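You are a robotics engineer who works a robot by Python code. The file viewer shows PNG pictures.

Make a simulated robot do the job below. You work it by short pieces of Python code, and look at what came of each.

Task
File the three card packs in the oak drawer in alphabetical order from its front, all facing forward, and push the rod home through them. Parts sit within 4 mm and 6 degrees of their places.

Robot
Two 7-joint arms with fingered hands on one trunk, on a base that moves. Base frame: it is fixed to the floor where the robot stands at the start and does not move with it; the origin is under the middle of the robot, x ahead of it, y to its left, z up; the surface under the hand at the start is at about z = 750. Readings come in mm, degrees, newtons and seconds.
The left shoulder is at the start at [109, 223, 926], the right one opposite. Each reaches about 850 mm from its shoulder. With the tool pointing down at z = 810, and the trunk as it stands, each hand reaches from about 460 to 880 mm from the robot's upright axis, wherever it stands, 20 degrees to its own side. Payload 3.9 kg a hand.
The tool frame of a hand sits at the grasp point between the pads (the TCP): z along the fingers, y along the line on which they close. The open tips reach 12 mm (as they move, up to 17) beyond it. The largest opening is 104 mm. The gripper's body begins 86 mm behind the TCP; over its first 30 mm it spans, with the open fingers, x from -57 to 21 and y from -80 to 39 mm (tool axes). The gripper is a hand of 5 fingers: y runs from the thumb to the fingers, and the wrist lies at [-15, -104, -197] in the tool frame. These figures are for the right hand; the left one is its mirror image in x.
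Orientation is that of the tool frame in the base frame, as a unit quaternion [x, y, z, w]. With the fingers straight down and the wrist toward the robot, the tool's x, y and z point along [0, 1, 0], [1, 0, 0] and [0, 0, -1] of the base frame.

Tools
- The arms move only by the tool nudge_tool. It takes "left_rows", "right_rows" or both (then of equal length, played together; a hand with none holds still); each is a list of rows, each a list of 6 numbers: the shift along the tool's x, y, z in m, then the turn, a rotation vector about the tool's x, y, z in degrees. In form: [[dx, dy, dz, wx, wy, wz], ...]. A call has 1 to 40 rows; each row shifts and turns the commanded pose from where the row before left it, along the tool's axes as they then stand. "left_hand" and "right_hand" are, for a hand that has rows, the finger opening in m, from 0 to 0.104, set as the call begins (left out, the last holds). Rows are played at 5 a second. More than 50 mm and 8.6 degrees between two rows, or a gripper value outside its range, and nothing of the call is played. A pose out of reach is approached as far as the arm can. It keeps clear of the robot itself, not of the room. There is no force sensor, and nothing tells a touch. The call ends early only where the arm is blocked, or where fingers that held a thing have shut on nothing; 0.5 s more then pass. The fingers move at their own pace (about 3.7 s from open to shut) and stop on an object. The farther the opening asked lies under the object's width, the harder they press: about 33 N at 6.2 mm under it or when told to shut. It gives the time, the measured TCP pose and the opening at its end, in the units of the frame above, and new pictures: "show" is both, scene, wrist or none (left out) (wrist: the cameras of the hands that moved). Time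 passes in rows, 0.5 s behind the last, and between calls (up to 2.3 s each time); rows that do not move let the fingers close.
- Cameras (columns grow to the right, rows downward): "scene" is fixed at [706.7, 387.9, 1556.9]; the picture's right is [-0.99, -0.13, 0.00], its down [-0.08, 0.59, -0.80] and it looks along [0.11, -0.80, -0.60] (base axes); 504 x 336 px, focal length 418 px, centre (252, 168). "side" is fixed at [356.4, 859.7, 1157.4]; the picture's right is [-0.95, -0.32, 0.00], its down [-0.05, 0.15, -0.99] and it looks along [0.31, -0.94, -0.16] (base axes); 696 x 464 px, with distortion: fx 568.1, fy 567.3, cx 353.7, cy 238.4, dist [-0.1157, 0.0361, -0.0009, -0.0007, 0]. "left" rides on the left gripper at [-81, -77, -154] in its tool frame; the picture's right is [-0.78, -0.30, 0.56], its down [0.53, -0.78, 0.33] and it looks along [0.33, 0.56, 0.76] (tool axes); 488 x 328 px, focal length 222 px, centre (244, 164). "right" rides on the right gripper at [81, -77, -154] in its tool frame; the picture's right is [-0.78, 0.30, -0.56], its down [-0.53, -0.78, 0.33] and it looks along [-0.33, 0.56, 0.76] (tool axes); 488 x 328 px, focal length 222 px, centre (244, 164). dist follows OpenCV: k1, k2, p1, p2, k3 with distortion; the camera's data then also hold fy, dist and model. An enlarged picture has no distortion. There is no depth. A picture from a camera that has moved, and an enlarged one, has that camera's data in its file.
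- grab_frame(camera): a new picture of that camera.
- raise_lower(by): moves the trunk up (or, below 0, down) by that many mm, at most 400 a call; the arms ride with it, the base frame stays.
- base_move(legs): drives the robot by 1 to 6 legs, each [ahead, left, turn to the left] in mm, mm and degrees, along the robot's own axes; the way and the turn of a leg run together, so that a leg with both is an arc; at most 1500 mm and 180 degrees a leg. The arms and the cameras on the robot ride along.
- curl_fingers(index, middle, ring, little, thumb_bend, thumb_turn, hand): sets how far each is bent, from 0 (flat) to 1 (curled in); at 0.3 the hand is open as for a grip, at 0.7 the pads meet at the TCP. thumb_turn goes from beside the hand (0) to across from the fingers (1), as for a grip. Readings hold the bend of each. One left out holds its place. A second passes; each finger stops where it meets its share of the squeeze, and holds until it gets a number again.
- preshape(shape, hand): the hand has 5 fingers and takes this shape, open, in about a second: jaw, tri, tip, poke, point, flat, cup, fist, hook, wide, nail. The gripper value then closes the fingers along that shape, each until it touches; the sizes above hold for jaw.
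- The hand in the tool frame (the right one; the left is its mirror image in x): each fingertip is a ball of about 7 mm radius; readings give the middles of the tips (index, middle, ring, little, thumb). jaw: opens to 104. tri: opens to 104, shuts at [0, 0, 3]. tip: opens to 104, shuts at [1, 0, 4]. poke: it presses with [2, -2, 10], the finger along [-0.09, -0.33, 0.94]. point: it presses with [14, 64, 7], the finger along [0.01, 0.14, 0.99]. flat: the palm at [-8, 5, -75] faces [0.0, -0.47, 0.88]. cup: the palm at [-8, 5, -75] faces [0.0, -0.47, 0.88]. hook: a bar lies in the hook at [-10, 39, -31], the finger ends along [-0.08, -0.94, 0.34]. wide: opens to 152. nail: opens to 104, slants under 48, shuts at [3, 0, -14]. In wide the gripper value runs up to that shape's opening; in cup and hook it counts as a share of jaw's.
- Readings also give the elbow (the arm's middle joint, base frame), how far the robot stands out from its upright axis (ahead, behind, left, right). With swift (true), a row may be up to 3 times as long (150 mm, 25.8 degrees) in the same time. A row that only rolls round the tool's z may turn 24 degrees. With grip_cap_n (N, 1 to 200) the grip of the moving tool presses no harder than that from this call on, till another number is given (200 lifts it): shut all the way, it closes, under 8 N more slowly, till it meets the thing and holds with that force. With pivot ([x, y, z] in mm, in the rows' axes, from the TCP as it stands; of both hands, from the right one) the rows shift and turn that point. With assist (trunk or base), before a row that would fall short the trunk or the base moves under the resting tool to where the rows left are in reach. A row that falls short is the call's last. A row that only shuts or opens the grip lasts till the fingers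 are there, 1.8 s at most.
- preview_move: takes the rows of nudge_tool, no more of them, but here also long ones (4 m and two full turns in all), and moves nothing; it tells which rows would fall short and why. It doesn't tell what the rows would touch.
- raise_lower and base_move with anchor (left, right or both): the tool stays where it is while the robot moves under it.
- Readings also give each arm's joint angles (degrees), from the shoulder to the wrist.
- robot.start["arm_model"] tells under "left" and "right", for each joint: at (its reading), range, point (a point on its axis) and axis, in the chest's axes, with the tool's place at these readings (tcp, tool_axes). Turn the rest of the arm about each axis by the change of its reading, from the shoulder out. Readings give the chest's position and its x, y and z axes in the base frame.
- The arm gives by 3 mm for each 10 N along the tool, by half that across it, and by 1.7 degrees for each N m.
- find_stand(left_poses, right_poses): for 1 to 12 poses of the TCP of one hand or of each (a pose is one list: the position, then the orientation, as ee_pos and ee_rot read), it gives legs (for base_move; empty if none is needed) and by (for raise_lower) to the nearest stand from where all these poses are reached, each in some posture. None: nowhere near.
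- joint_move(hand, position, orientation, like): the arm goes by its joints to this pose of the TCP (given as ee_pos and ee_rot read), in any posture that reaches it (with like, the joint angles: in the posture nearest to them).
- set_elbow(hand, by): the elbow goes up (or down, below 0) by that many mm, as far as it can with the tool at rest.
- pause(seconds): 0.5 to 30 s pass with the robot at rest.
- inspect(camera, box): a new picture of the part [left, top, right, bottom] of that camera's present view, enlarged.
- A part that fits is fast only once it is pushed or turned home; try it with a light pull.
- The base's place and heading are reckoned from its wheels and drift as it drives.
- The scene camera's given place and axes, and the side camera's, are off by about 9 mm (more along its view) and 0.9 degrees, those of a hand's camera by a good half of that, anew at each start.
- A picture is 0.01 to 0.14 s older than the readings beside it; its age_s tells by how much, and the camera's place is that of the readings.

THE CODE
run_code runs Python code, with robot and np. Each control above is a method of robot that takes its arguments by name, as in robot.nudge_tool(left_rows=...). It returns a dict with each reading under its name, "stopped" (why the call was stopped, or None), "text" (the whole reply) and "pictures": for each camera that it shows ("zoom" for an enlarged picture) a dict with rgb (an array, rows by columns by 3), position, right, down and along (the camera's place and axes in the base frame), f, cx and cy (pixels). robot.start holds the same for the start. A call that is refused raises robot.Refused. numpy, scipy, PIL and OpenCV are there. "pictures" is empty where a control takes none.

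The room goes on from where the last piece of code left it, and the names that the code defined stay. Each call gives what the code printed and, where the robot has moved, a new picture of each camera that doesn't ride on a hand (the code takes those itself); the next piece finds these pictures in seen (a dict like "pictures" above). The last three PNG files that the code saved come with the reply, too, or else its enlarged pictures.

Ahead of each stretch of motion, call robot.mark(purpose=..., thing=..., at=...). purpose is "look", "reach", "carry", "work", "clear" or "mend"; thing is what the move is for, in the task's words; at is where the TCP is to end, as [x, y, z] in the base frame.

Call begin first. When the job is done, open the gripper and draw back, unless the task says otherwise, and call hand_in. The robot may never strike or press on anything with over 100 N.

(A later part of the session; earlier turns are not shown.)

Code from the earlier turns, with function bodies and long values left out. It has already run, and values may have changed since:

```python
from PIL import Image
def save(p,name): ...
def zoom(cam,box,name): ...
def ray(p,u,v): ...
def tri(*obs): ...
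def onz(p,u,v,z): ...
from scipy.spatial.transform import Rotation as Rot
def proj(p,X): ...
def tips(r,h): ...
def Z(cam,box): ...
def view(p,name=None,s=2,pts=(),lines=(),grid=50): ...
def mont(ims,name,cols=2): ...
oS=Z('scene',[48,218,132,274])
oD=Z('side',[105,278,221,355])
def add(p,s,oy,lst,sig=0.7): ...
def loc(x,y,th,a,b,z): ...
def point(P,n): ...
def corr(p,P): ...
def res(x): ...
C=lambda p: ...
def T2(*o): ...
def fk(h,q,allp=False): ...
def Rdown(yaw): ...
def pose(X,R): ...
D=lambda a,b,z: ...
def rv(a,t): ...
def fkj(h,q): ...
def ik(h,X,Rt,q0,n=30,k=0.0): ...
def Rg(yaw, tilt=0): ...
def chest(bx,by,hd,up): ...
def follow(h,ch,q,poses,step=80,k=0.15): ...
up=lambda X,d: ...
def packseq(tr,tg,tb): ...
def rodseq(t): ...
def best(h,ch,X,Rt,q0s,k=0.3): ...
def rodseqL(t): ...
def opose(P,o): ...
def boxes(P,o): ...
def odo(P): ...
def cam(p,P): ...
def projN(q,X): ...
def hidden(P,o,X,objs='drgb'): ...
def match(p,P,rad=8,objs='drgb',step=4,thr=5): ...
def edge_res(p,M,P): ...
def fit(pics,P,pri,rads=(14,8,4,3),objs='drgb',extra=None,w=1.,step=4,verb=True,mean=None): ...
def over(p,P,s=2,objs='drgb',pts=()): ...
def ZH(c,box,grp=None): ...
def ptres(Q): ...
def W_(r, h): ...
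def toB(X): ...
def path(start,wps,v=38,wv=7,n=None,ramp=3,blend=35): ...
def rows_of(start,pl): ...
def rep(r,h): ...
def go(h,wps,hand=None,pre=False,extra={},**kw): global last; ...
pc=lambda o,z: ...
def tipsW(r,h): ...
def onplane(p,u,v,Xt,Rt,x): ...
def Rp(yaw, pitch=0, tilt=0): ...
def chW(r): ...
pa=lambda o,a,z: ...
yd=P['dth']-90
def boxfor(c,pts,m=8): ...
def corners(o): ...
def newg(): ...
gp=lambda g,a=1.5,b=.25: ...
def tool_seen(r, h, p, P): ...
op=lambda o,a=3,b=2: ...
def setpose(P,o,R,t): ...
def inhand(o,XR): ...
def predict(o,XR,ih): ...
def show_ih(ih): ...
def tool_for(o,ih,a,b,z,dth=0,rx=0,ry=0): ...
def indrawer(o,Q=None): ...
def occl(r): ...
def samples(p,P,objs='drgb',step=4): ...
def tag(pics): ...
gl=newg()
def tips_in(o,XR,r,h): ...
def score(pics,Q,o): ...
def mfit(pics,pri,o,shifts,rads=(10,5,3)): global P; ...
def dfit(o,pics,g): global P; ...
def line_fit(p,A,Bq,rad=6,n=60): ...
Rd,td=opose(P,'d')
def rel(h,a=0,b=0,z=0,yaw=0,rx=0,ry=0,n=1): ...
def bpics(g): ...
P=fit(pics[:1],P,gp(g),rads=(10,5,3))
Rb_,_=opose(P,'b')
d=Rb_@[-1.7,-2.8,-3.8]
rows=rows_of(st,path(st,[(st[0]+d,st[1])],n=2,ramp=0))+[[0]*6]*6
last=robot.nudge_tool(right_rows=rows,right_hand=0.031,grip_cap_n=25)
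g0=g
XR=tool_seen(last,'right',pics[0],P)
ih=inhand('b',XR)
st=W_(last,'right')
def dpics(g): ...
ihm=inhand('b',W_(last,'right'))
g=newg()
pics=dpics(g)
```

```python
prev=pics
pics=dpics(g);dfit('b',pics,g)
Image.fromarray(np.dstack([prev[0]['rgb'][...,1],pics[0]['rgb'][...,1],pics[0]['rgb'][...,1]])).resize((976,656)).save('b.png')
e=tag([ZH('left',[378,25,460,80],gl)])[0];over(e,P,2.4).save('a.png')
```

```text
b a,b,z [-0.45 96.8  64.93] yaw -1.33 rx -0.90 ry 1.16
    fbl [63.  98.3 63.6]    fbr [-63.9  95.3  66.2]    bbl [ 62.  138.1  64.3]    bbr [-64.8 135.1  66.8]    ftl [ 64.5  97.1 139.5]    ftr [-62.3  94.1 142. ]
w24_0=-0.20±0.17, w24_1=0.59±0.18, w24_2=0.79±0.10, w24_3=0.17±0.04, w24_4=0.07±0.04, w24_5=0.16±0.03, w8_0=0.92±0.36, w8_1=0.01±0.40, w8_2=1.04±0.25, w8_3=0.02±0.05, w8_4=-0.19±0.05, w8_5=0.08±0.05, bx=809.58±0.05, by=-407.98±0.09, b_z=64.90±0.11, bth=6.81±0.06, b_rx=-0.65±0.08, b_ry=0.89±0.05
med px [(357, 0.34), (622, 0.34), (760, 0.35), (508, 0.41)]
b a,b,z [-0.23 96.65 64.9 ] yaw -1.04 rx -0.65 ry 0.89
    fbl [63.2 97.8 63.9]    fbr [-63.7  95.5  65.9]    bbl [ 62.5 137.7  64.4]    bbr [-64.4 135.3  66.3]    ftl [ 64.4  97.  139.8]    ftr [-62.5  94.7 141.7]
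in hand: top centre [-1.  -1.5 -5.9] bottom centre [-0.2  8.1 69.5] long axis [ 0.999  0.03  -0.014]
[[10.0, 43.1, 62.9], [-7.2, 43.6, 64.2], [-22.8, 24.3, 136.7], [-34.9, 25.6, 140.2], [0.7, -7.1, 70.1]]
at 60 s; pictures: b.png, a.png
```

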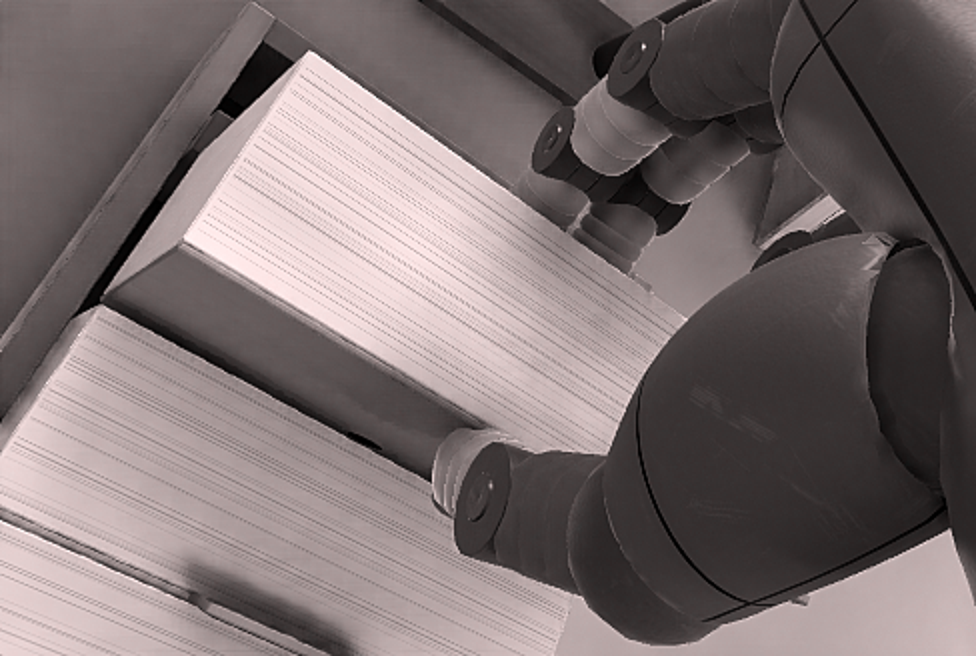

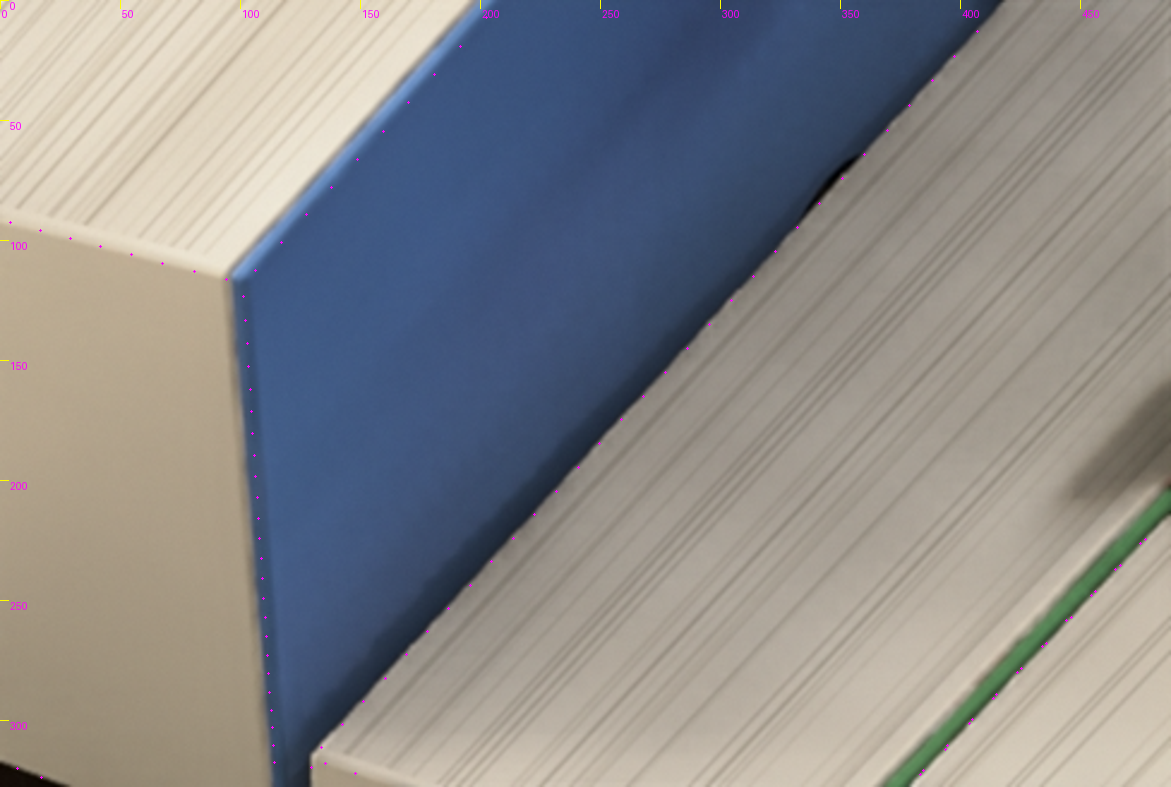

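```python
P['bth']-=.12;P['b_rx']-=.1;P['b_ry']+=.1
ihm=inhand('b',W_(last,'right'))
st=W_(last,'right');A=tool_for('b',ihm,0,94.3,65.3,dth=.2);Bq=tool_for('b',ihm,0,94.3,59,dth=.2)
pl=path(st,[A],n=2,ramp=0)+path(A,[Bq],n=3,ramp=1)
last=robot.nudge_tool(right_rows=rows_of(st,pl));rep(last,'right')
predict('b',W_(last,'right'),ihm)
g=newg();pics=dpics(g);dfit('b',pics,g)
```

```text
right t 61.6 stopped None X [ 812.1 -425.8  878.9] y [ 0.168 -0.977 -0.129] z [-0.037  0.125 -0.991] w 33.6 
  q [89.2, 40.8, -85.8, 102.7, 56.2, -96.7, 97.8] elbow [484.2, -434.5, 1087.4] chest [549.1, 75.7, 1115.6] 
  tips [[8.9, 22.9, 4.1], [-8.9, 23.7, 4.1], [-24.5, -5.6, -66.3], [-36.7, -5.2, -69.8], [0.6, -27.6, 3.4]] [0.57, 0.58, 1.0, 1.0, 0.56, 1.0]
b a,b,z [ 1.48 94.39 58.32] yaw 0.43 rx -0.33 ry -1.11
    fbl [64.9 93.9 59.5]    fbr [-61.9  94.9  57.1]    bbl [ 65.2 133.8  59.8]    bbr [-61.6 134.7  57.3]    ftl [ 63.4  93.5 135.4]    ftr [-63.4  94.4 132.9]
w25_0=-0.99±0.17, w25_1=0.88±0.17, w25_2=-0.00±0.08, w25_3=0.27±0.04, w25_4=-0.05±0.04, w25_5=0.03±0.03, w8_0=0.55±0.37, w8_1=0.13±0.41, w8_2=1.11±0.26, w8_3=0.02±0.05, w8_4=-0.15±0.06, w8_5=0.06±0.06, bx=811.00±0.05, by=-406.23±0.18, b_z=57.98±0.12, bth=7.95±0.06, b_rx=-0.74±0.12, b_ry=-1.05±0.05
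med px [(367, 0.36), (655, 0.33), (749, 0.35), (506, 0.37)]
b a,b,z [ 1.41 95.12 57.98] yaw 0.11 rx -0.74 ry -1.05
    fbl [64.8 95.  59.1]    fbr [-62.   95.3  56.8]    bbl [ 64.9 134.8  59.7]    bbr [-61.9 135.1  57.3]    ftl [ 63.5  94.  135. ]    ftr [-63.4  94.3 132.7]
in hand: top centre [-0.6 -0.8 -5.1] bottom centre [ 1.7  9.8 70.2] long axis [ 0.999  0.031 -0.035]
[[9.9, 41.8, 63.3], [-7.8, 43.2, 63.8], [-21.8, 24.5, 138.0], [-33.9, 25.9, 141.8], [0.1, -7.8, 71.3]]
at 62 s; pictures: scene, side, a.png
```

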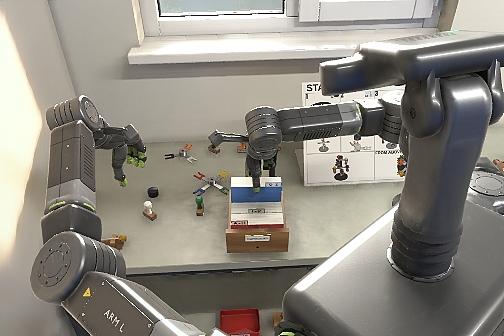

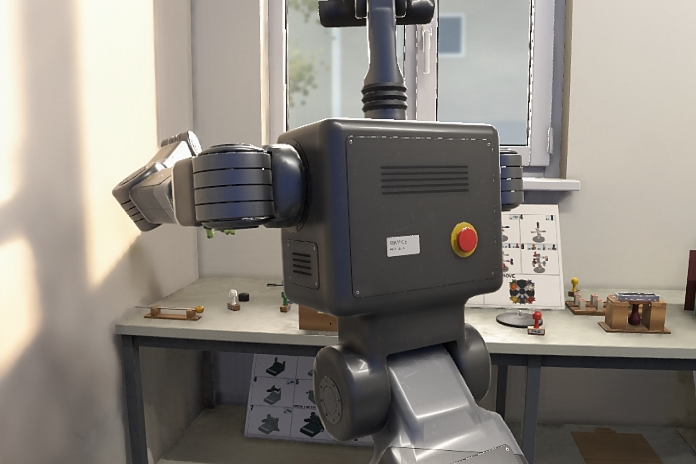

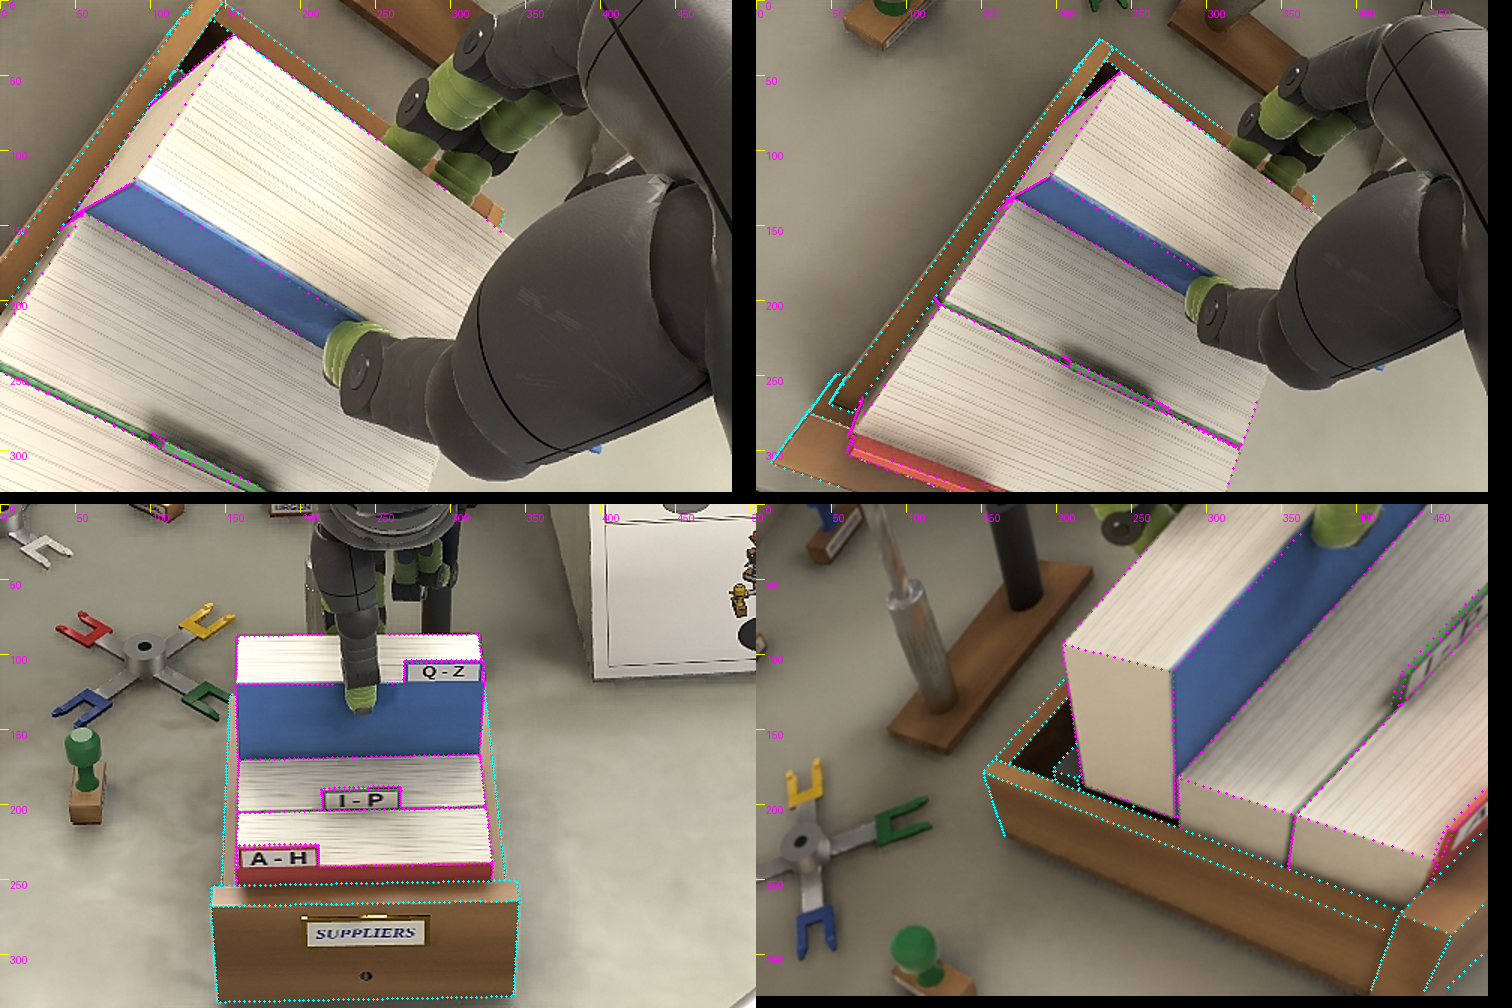

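```python
ihm=inhand('b',W_(last,'right'))
st=W_(last,'right');A=tool_for('b',ihm,-.3,95.3,57.5,dth=.2,rx=-.4,ry=-.4);Bq=tool_for('b',ihm,-.3,95.3,50,dth=.2,rx=-.4,ry=-.4)
pl=path(st,[A],n=2,ramp=0)+path(A,[Bq],n=4,ramp=1)
last=robot.nudge_tool(right_rows=rows_of(st,pl));rep(last,'right')
predict('b',W_(last,'right'),ihm)
g=newg();pics=dpics(g);dfit('b',pics,g)
```

```text
right t 63.3 stopped None X [ 812.  -429.5  870.4] y [ 0.166 -0.978 -0.13 ] z [-0.045  0.124 -0.991] w 33.7 
  q [88.4, 40.6, -86.3, 102.3, 55.6, -96.3, 97.8] elbow [482.6, -435.4, 1083.8] chest [549.1, 75.6, 1115.6] 
  tips [[8.1, 22.6, 4.1], [-9.0, 23.3, 2.8], [-24.5, -5.6, -66.3], [-36.7, -5.2, -69.8], [0.3, -26.6, 2.7]] [0.58, 0.58, 1.0, 1.0, 0.56, 1.0]
b a,b,z [-1.2  95.52 49.44] yaw 0.31 rx -0.91 ry -0.10
    fbl [62.2 95.2 49.6]    fbr [-64.6  95.9  49.3]    bbl [ 62.4 135.   50.2]    bbr [-64.4 135.7  50. ]    ftl [ 62.1  94.  125.4]    ftr [-64.8  94.7 125.2]
w26_0=-0.46±0.17, w26_1=0.34±0.17, w26_2=0.09±0.07, w26_3=0.04±0.04, w26_4=0.01±0.04, w26_5=0.06±0.03, w8_0=0.28±0.38, w8_1=0.34±0.41, w8_2=1.38±0.27, w8_3=0.07±0.05, w8_4=-0.10±0.06, w8_5=0.04±0.06, bx=808.72±0.06, by=-407.35±0.17, b_z=49.14±0.12, bth=8.54±0.07, b_rx=-0.97±0.11, b_ry=-0.46±0.06
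med px [(341, 0.31), (627, 0.32), (756, 0.35), (506, 0.39)]
b a,b,z [-1.   95.92 49.14] yaw 0.69 rx -0.97 ry -0.46
    fbl [62.4 95.1 49.6]    fbr [-64.4  96.7  48.6]    bbl [ 62.9 135.   50.3]    bbr [-64.  136.5  49.3]    ftl [ 61.8  93.9 125.5]    ftr [-65.1  95.4 124.5]
in hand: top centre [-0.8 -3.9 -4. ] bottom centre [ 1.5  7.2 71.1] long axis [ 0.999  0.017 -0.034]
[[9.1, 44.9, 63.8], [-7.9, 46.1, 65.5], [-21.6, 27.9, 138.5], [-33.7, 29.1, 142.3], [0.5, -3.4, 72.6]]
at 63 s; pictures: scene, side, a.png
```

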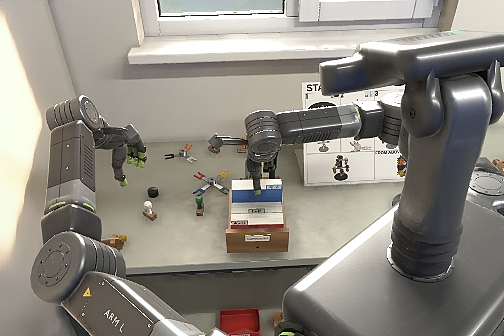

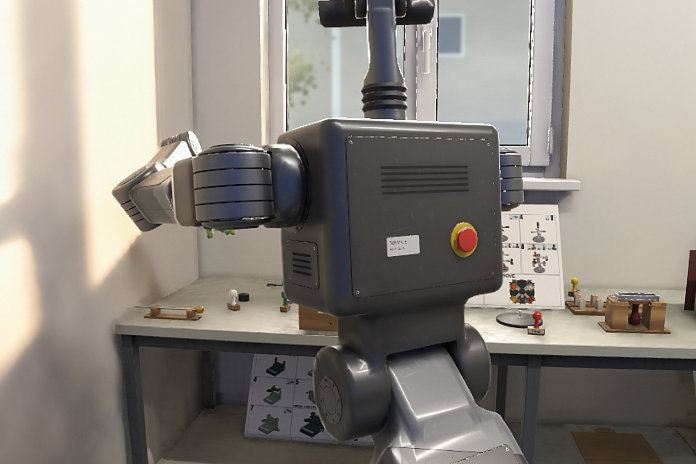

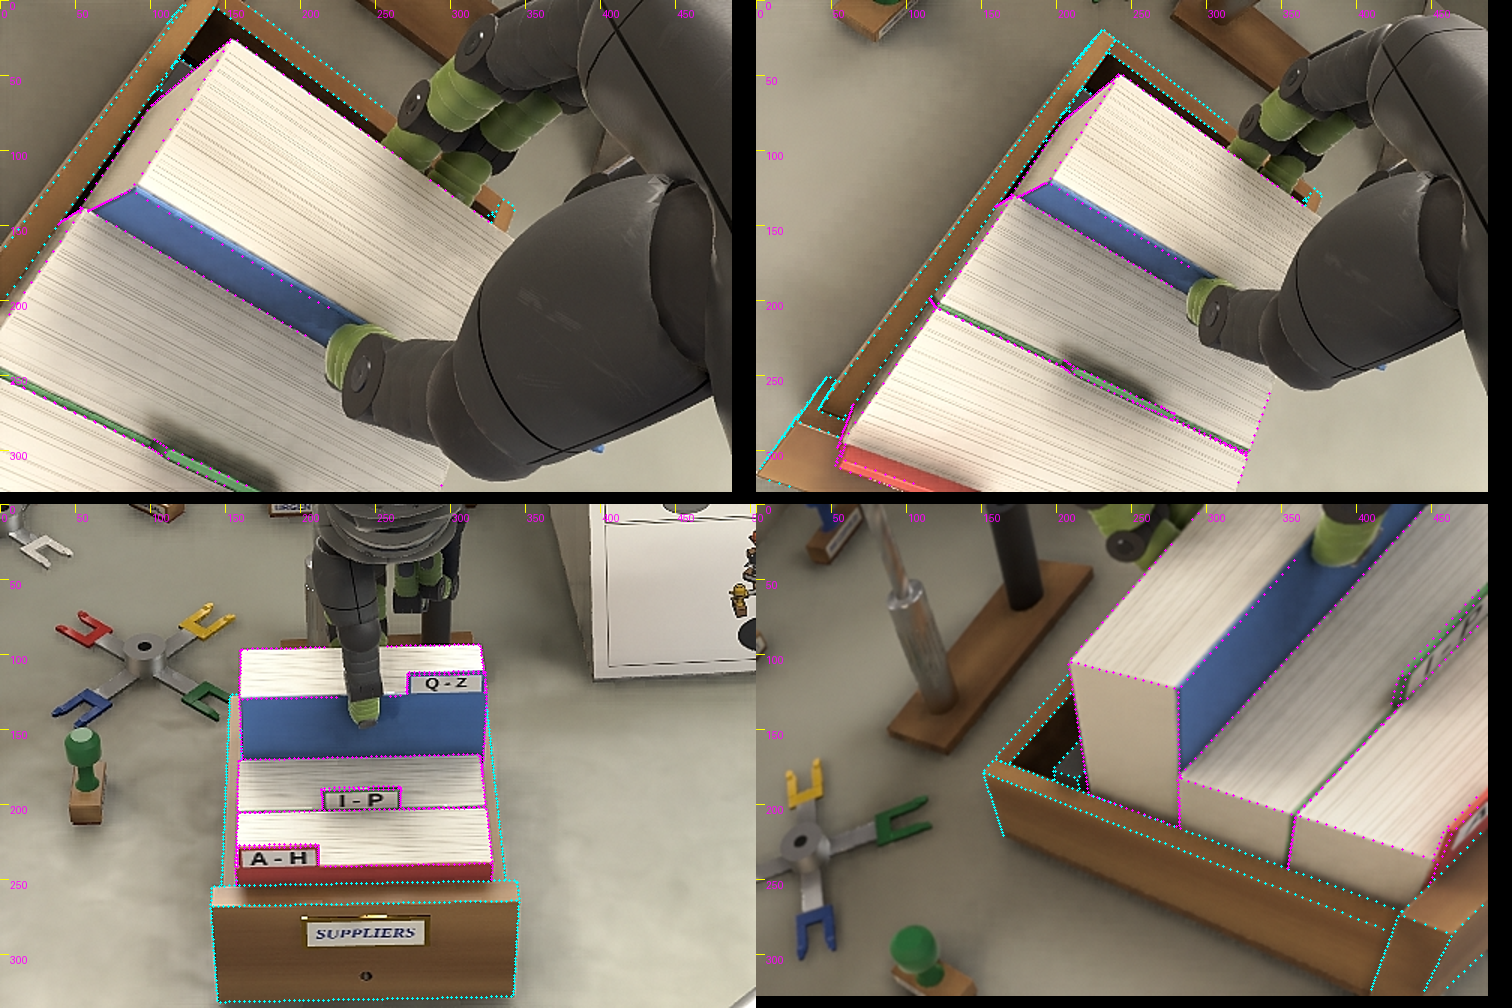

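```python
ihm=inhand('b',W_(last,'right'))
go('right',[tool_for('b',ihm,-.2,95.2,33,dth=.4,rx=-.6,ry=-.2),tool_for('b',ihm,0,94.6,23.8,dth=.4,rx=-.6,ry=-.2)],v=7,ramp=1,blend=5)
predict('b',W_(last,'right'),ihm)
g=newg();pics=dpics(g);dfit('b',pics,g)
e=tag([ZH('left',[400,5,482,60],gl)])[0];over(e,P,2,pts=tipsW(last,'right')).save('b.png')
```

```text
right t 64.5 stopped None X [ 812.6 -427.7  847.1] y [ 0.165 -0.977 -0.136] z [-0.048  0.13  -0.99 ] w 33.8 
  q [86.9, 40.3, -88.3, 101.5, 54.3, -93.7, 99.1] elbow [485.8, -434.2, 1073.1] chest [547.9, 75.7, 1114.3] 
  tips [[8.1, 22.6, 4.1], [-9.0, 23.3, 2.8], [-24.5, -5.6, -66.3], [-36.7, -5.2, -69.8], [0.3, -26.6, 2.7]] [0.58, 0.58, 1.0, 1.0, 0.56, 1.0]
b a,b,z [ 1.06 94.79 25.04] yaw 0.28 rx -0.73 ry -1.32
    fbl [64.5 94.5 26.5]    fbr [-62.4  95.1  23.6]    bbl [ 64.7 134.3  27. ]    bbr [-62.2 135.   24.1]    ftl [ 62.7  93.5 102.3]    ftr [-64.1  94.2  99.4]
w27_0=-0.71±0.17, w27_1=0.01±0.17, w27_2=0.68±0.07, w27_3=0.12±0.05, w27_4=0.06±0.05, w27_5=0.09±0.03, w8_0=1.44±0.45, w8_1=0.62±0.35, w8_2=1.63±0.26, w8_3=0.07±0.04, w8_4=-0.18±0.06, w8_5=-0.08±0.06, bx=810.39±0.09, by=-406.21±0.23, b_z=24.91±0.14, bth=8.05±0.08, b_rx=-0.72±0.15, b_ry=-1.27±0.09
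med px [(286, 0.28), (561, 0.44), (721, 0.37), (486, 0.33)]
b a,b,z [ 0.81 95.01 24.91] yaw 0.20 rx -0.72 ry -1.27
    fbl [64.2 94.8 26.3]    fbr [-62.6  95.2  23.5]    bbl [ 64.4 134.6  26.8]    bbr [-62.5 135.1  24. ]    ftl [ 62.5  93.8 102.1]    ftr [-64.3  94.3  99.3]
in hand: top centre [-1.3 -3.5 -3.5] bottom centre [ 2.2  7.7 71.6] long axis [ 0.998  0.023 -0.05 ]
[[9.6, 44.4, 64.2], [-7.4, 45.8, 66.2], [-20.1, 27.7, 139.4], [-32.1, 29.0, 143.4], [0.7, -3.8, 73.2]]
at 65 s; pictures: scene, side, a.png, b.png
```

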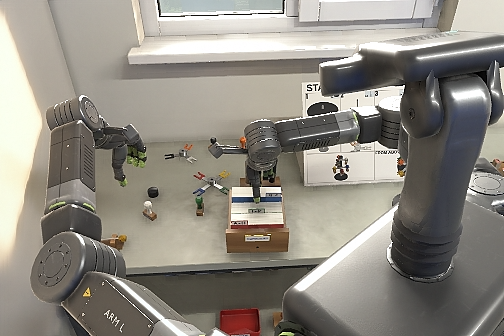

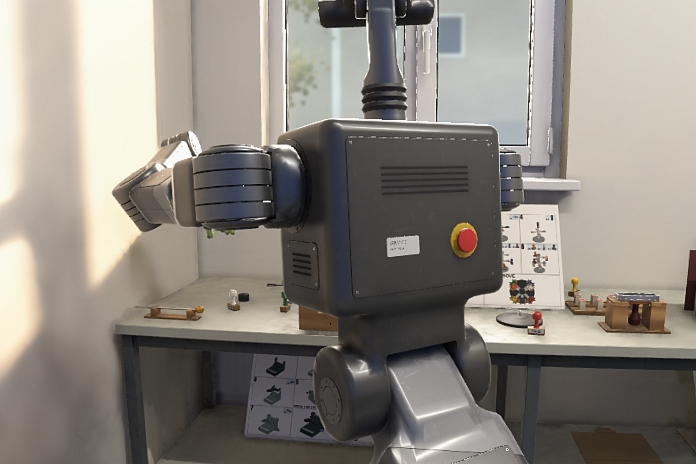

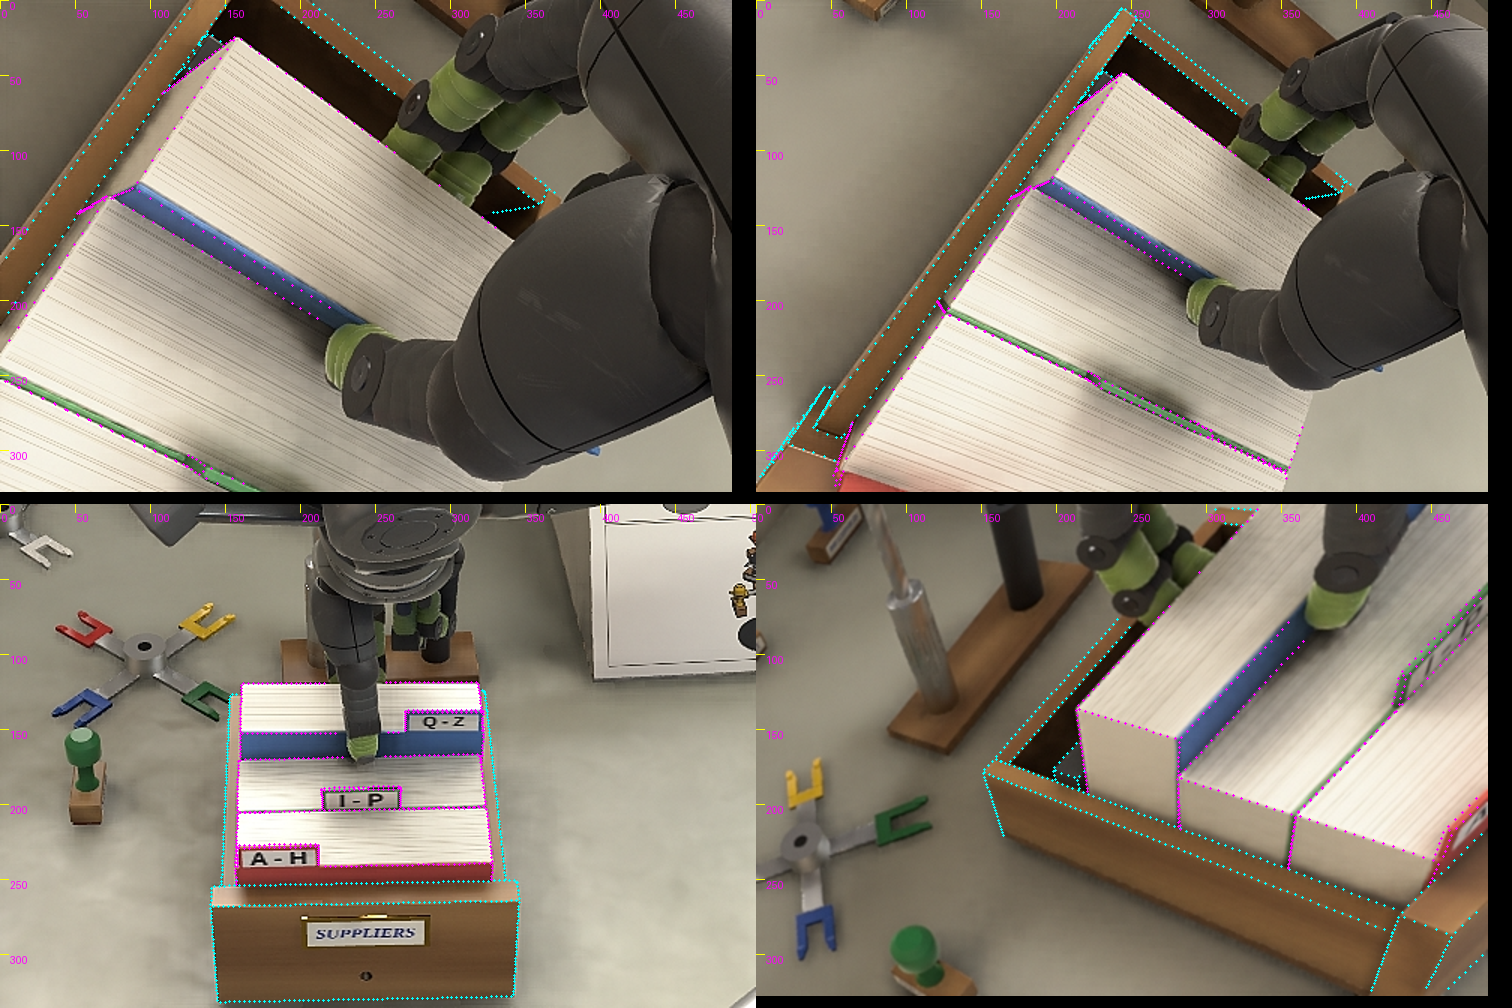

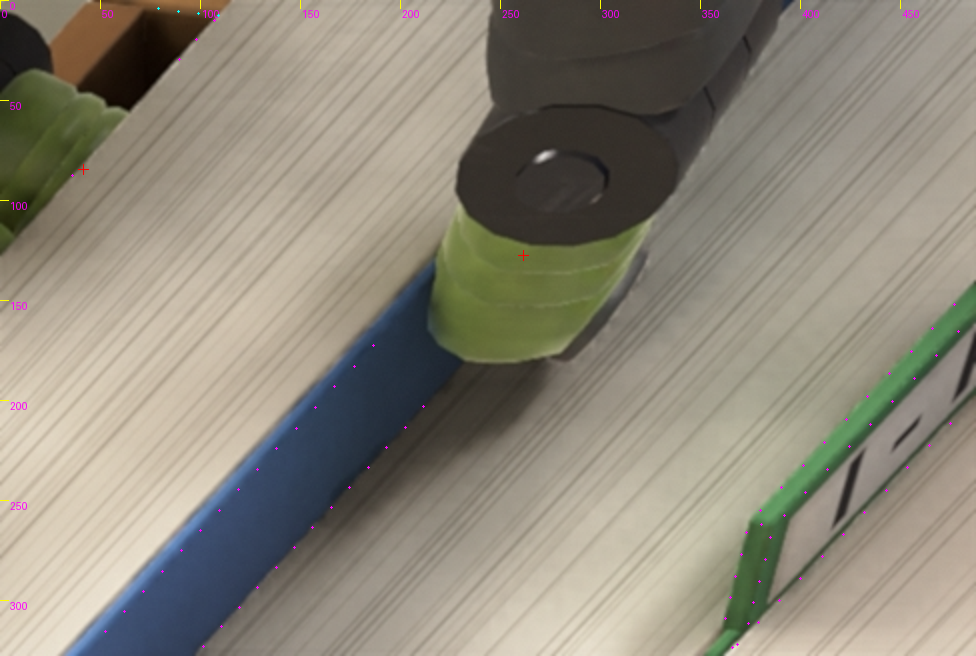

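```python
last=robot.nudge_tool(right_rows=rel('right',0,-1.8,-3,n=2)+[[0]*6]);rep(last,'right')
last=robot.curl_fingers(thumb_bend=0.45,hand='right');rep(last,'right')
P['b_z']=22
g=newg();pics=dpics(g)
mont([over(p,P,1.5) for p in pics],'a.png',2)
```

```text
right t 65.2 stopped None X [ 813.5 -427.5  842.6] y [ 0.165 -0.977 -0.136] z [-0.046  0.13  -0.99 ] w 33.8 
  q [86.5, 40.3, -88.4, 101.4, 53.9, -93.5, 99.3] elbow [484.8, -433.2, 1073.2] chest [547.8, 75.6, 1114.3] 
  tips [[8.1, 22.6, 4.1], [-9.0, 23.3, 2.8], [-24.5, -5.6, -66.3], [-36.7, -5.2, -69.8], [0.3, -26.6, 2.7]] [0.57, 0.58, 1.0, 1.0, 0.56, 1.0]
right t 66.3 stopped None X [ 813.6 -427.   842.8] y [ 0.165 -0.976 -0.14 ] z [-0.048  0.134 -0.99 ] w 52.2 
  q [86.5, 40.3, -88.3, 101.4, 54.0, -93.5, 99.2] elbow [486.4, -434.6, 1071.3] chest [547.7, 75.7, 1114.4] 
  tips [[7.5, 24.9, 4.5], [-8.1, 24.3, 4.4], [-24.9, -5.3, -64.7], [-36.7, -5.2, -69.8], [-1.9, -42.4, 3.0]] [0.56, 0.57, 1.0, 1.0, 0.47, 1.0]
at 66 s; pictures: scene, side, a.png
```

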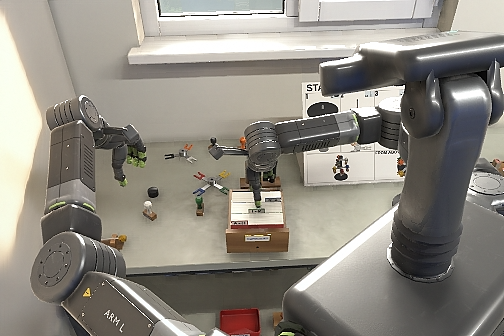

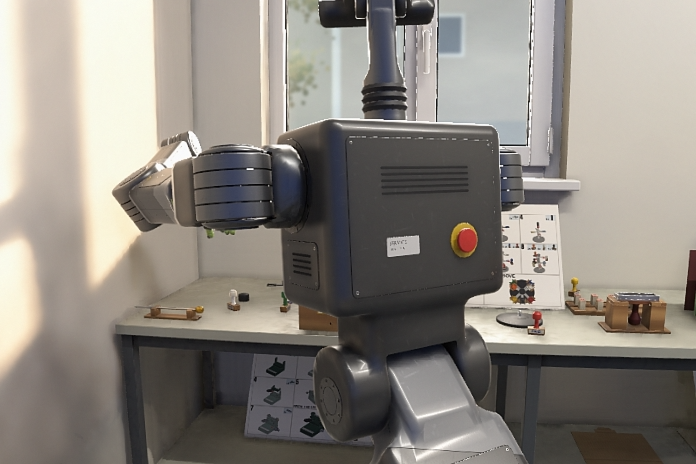

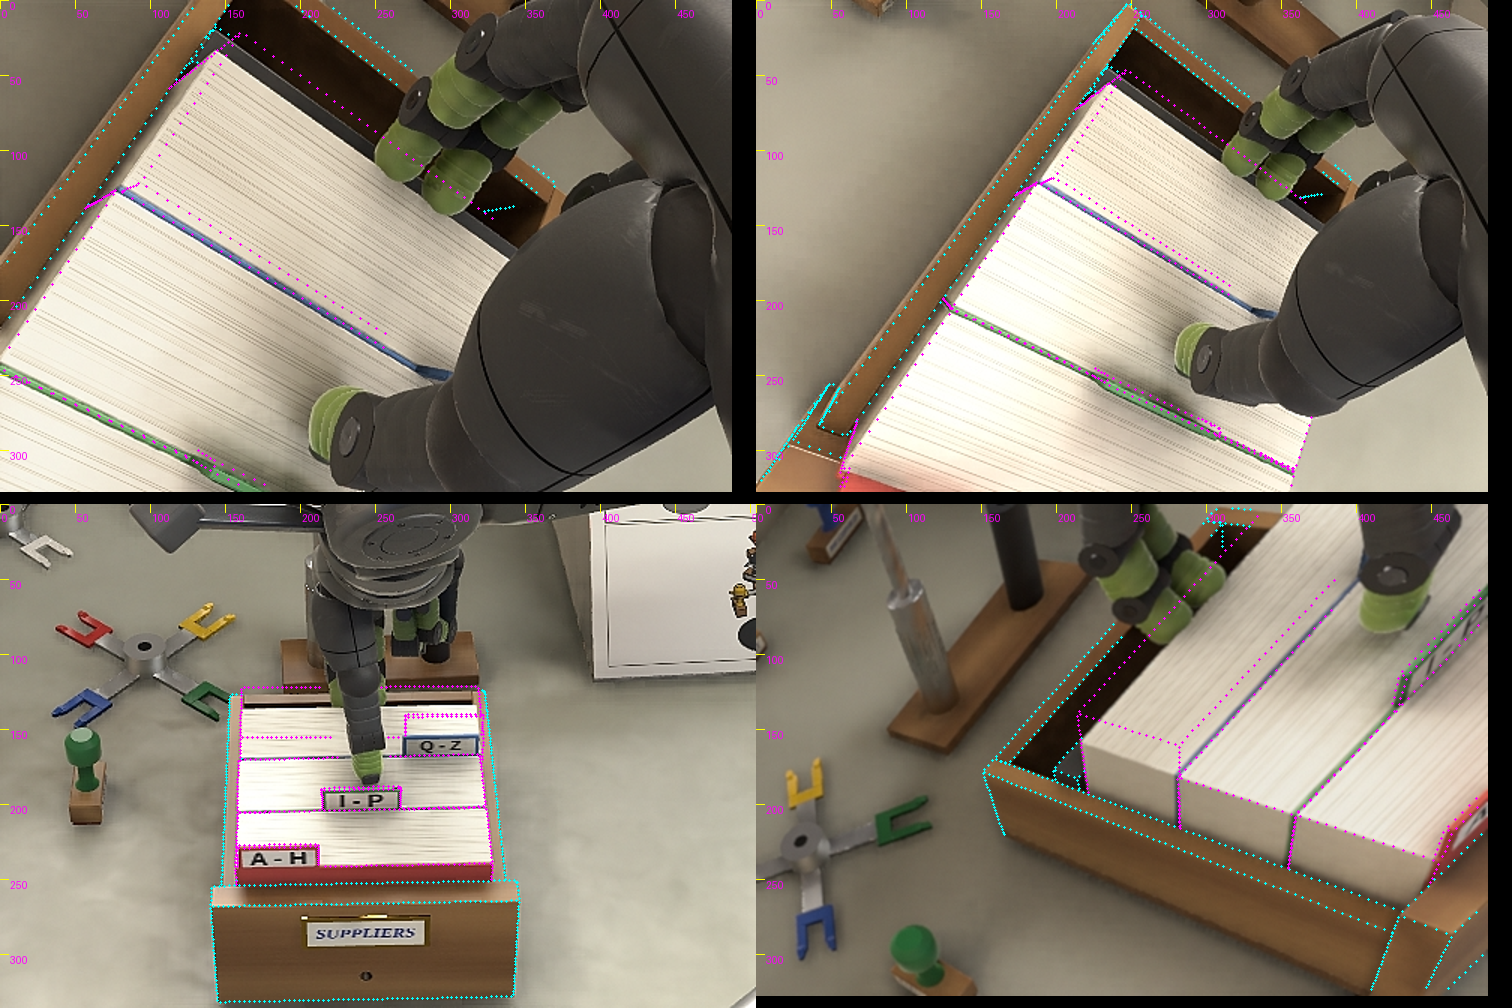

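```python
Rw=(np.array([590,-398,885.]),Rp(-25))
robot.mark(purpose='clear',thing='Q-Z card pack',at=toB(Rw[0]))
st=W_(last,'right');wps=[(st[0]+Rd@[0,-3,60],st[1]),Rw]
for o in follow('right',chW(last),last['right_joint angles'],[('',*w) for w in wps],step=40):print('  ',*o)
go('right',wps,hand=0.07,blend=30)
P['b_z']=8;P['b_rx']=P['b_ry']=0
gr=newg()
pics=tag([ZH('right',boxfor('right',corners('d')),gr),Z('scene',[200,178,314,254]),ZH('left',[340,0,488,140],gl)])
P=fit(pics,P,{**gp(gr),**gp(gl),**{o+k:2 for o in 'rgb' for k in('x','y','th')},'b_z':1},rads=(8,5,3,2),step=3)
for o in 'rgb':indrawer(o)
Q=fit(pics[1:2],P,dict(dx=2,dy=2,dth=1),rads=(3,2),objs='d')
mont([over(p,P,1.5) for p in pics+[ZH('right',[0,0,488,328],gr)]],'a.png',2)
```

```text
[ 94.  40. -88. 101.  61. -97.  96.] 0.0 18 [ 499. -434. 1107.]
    [ 85. 100. -88. 138.  68. -50.  29.] 0.0 6 [ 190. -332. 1118.]
right t 69.2 stopped None X [ 590.5 -397.4  884.6] y [ 0.905 -0.424 -0.001] z [-0.002 -0.001 -1.   ] w 71.7 
  q [82.3, 99.7, -85.6, 139.2, 66.6, -49.7, 31.0] elbow [179.5, -329.2, 1124.3] chest [546.1, 76.2, 1116.6] 
  tips [[8.0, 42.8, 4.3], [-7.5, 41.7, 3.7], [-25.4, -7.2, -56.1], [-35.8, -8.1, -62.6], [0.1, -42.9, 3.3]] [0.43, 0.43, 0.95, 0.96, 0.42, 0.99]
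w29_0=-0.49±0.19, w29_1=0.28±0.20, w29_2=-0.04±0.15, w29_3=-0.05±0.04, w29_4=-0.10±0.03, w29_5=0.05±0.03, w8_0=2.99±0.43, w8_1=0.78±0.29, w8_2=1.25±0.27, w8_3=0.13±0.04, w8_4=-0.42±0.06, w8_5=-0.06±0.05, rx=798.53±0.05, ry=-325.71±0.04, rth=7.83±0.05, gx=804.42±0.05, gy=-365.44±0.04, gth=7.97±0.05, bx=809.90±0.06, by=-407.02±0.07, bth=7.90±0.07, b_z=8.09±0.07
med px [(841, 0.23), (803, 0.3), (564, 0.36)]
r a,b,z [ 0.04 13.65  8.14] yaw -0.02 rx 0.00 ry 0.00
    fbl [63.5 13.7  8.1]    fbr [-63.4  13.6   8.1]    bbl [63.5 53.5  8.1]    bbr [-63.4  53.5   8.1]    ftl [63.5 13.7 84. ]    ftr [-63.4  13.6  84. ]
g a,b,z [ 0.45 53.81  8.  ] yaw 0.13 rx 0.00 ry 0.00
    fbl [63.9 53.7  8. ]    fbr [-63.  54.   8.]    bbl [64.  93.5  8. ]    bbr [-62.9  93.8   8. ]    ftl [63.9 53.7 83.9]    ftr [-63.   54.   83.9]
b a,b,z [ 0.21 95.75  8.09] yaw 0.05 rx 0.00 ry 0.00
    fbl [63.7 95.7  8.1]    fbr [-63.2  95.8   8.1]    bbl [ 63.7 135.5   8.1]    bbr [-63.2 135.7   8.1]    ftl [63.7 95.7 83.9]    ftr [-63.2  95.8  83.9]
dx=796.65±0.06, dy=-312.26±0.05, dth=7.73±0.03
med px [(276, 0.27)]
at 69 s; pictures: scene, side, a.png
```

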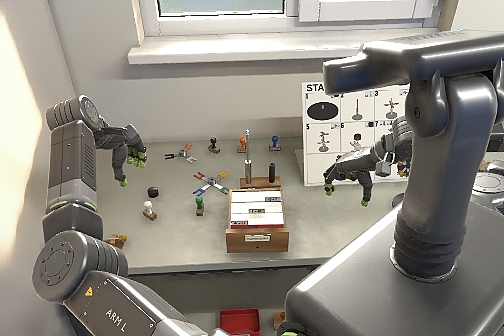

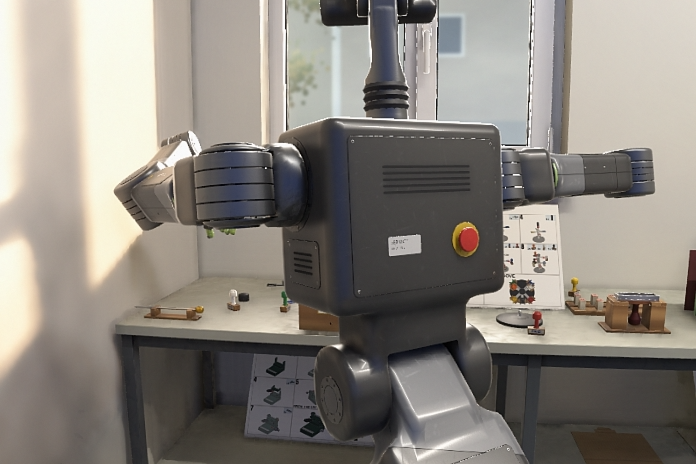

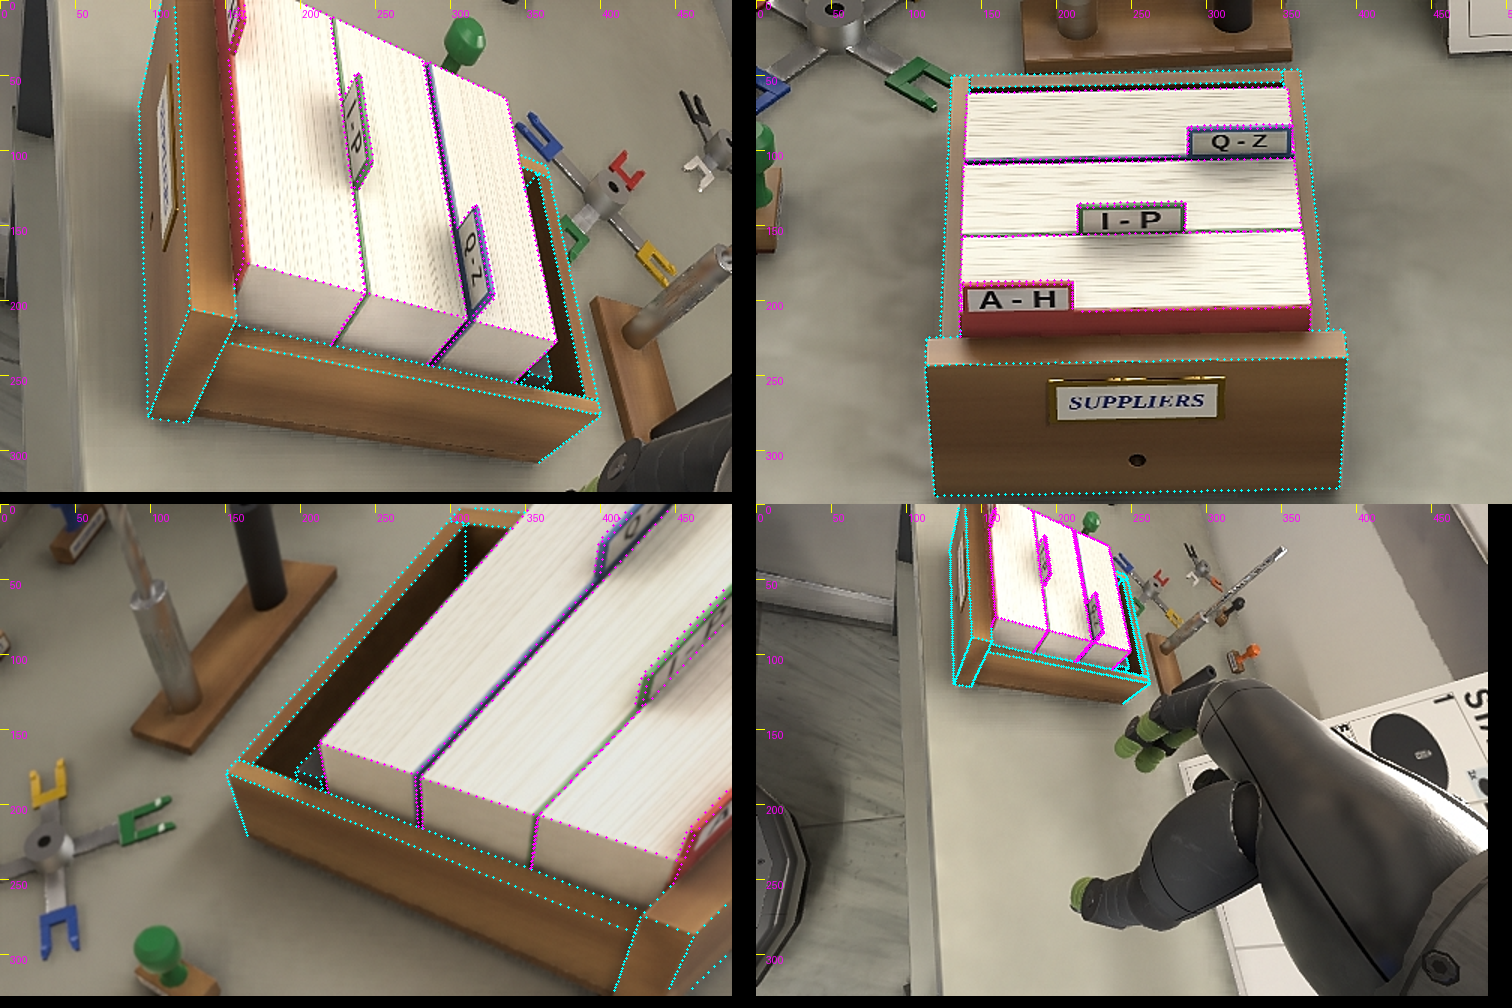

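```python
tip=point(P,'tip');knob=point(P,'knob');u=(tip-knob)/np.linalg.norm(tip-knob);ra=np.degrees(np.arctan2(u[1],u[0]));print(tip,knob,ra)
kl=ZH('left',boxfor('left',[knob-25*u,knob+60*u],22),gl)
def crop(p,X,half,s,pts):
    im=over(p,P,s,'',pts);c=projN(cam(p,P),X)[0]*s;return im.crop([int(c[0]-half*s),int(c[1]-half*.6*s),int(c[0]+half*s),int(c[1]+half*.6*s)])
ax=[knob+k*u for k in(-10,-5,0,5,10,15,20)]
mont([crop(oS,knob,50,7,ax),crop(oD,knob,50,7,ax),crop(kl,knob,70,5,ax),crop(oD,tip,50,7,[tip-k*u for k in(0,5,10)])],'a.png',2)
def Rrod(az,tilt,roll=0,el=0): # left hand; rod points along azimuth az, on the ring finger's side
    return Rdown(az-90)@Rot.from_euler('y',el,degrees=True).as_matrix()@Rot.from_euler('x',roll,degrees=True).as_matrix()@Rot.from_euler('y',tilt,degrees=True).as_matrix()
print(Rrod(0,35).round(2))
for t,ro in((35,0),(35,15),(30,0),(30,15)):
    seq=[('k+',up(knob,60),Rrod(ra,t)),('k',knob,Rrod(ra,t)),('k+',up(knob,60),Rrod(ra,t)),('m',D(200,-200,60),Rrod(-30,t,ro/2)),('i0',D(0,-185,20),Rrod(yd,t,ro)),('i1',D(0,-12,20),Rrod(yd,t,ro))];print(t,ro)
    for o in follow('left',chW(last),last['left_joint angles'],seq,step=40):print('  ',*o)
```

```text
[1309.07476731 -269.32442932  773.00982988] [1136.35065037 -300.6795366   773.23267253] 10.289022460732857
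[[ 0.82  0.    0.57]
 [ 0.   -1.    0.  ]
 [ 0.57  0.   -0.82]]
35 0
   k+ [ 75.  19. -77.  71.  29. -61.  12.] 0.0 42 [1011.   87. 1010.]
   k [ 70.  17. -78.  66.  24. -55.  14.] 0.0 40 [997.  84. 981.]
   k+ [ 75.  19. -75.  71.  28. -61.  11.] 0.0 42 [1009.   87. 1006.]
   m [ 59.  63. -80. 132.  32. -43.  -7.] 0.0 12 [1020.  342. 1019.]
   i0 [ 68.  43. -98. 126.  66. -33. -60.] 0.0 18 [1035.  227.  994.]
   i1 [ 70.  18. -88.  91.  88. -39. -80.] 0.0 41 [999.  92. 976.]
35 15
   k+ [ 75.  19. -77.  71.  29. -61.  12.] 0.0 42 [1011.   87. 1010.]
   k [ 70.  17. -78.  66.  24. -55.  14.] 0.0 40 [997.  84. 981.]
   k+ [ 75.  19. -75.  71.  28. -61.  11.] 0.0 42 [1009.   87. 1006.]
   m [ 63.  59. -81. 132.  35. -54.  -9.] 0.0 12 [1028.  317. 1016.]
   i0 [ 65.  36. -94. 131.  47. -53. -48.] 0.0 13 [1024.  197.  971.]
   i1 [ 70.  14. -87.  95.  66. -51. -66.] 0.0 37 [987.  71. 975.]
30 0
   k+ [ 75.  19. -75.  70.  34. -60.   9.] 0.0 42 [1012.   89. 1011.]
   k [ 70.  17. -76.  65.  30. -53.  11.] 0.0 40 [999.  86. 983.]
   k+ [ 75.  19. -73.  70.  34. -60.   8.] 0.0 42 [1011.   89. 1008.]
   m [ 60.  63. -77. 130.  43. -44. -12.] 0.0 14 [1021.  338. 1019.]
   i0 [ 64.  41. -91. 125.  72. -41. -62.] 0.0 19 [1029.  222.  979.]
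   i1 [ 67.  16. -83.  88.  88. -48. -79.] 0.0 39 [988.  84. 965.]
30 15
   k+ [ 75.  19. -75.  70.  34. -60.   9.] 0.0 42 [1012.   89. 1011.]
   k [ 70.  17. -76.  65.  30. -53.  11.] 0.0 40 [999.  86. 983.]
   k+ [ 75.  19. -73.  70.  34. -60.   8.] 0.0 42 [1011.   89. 1008.]
   m [ 63.  58. -79. 130.  44. -55. -12.] 0.0 14 [1029.  313. 1016.]
   i0 [ 64.  34. -91. 129.  53. -58. -48.] 0.0 15 [1022.  184.  968.]
   i1 [ 70.  12. -85.  92.  69. -56. -66.] 0.0 35 [979.  60. 974.]
at 69 s; pictures: a.png
```

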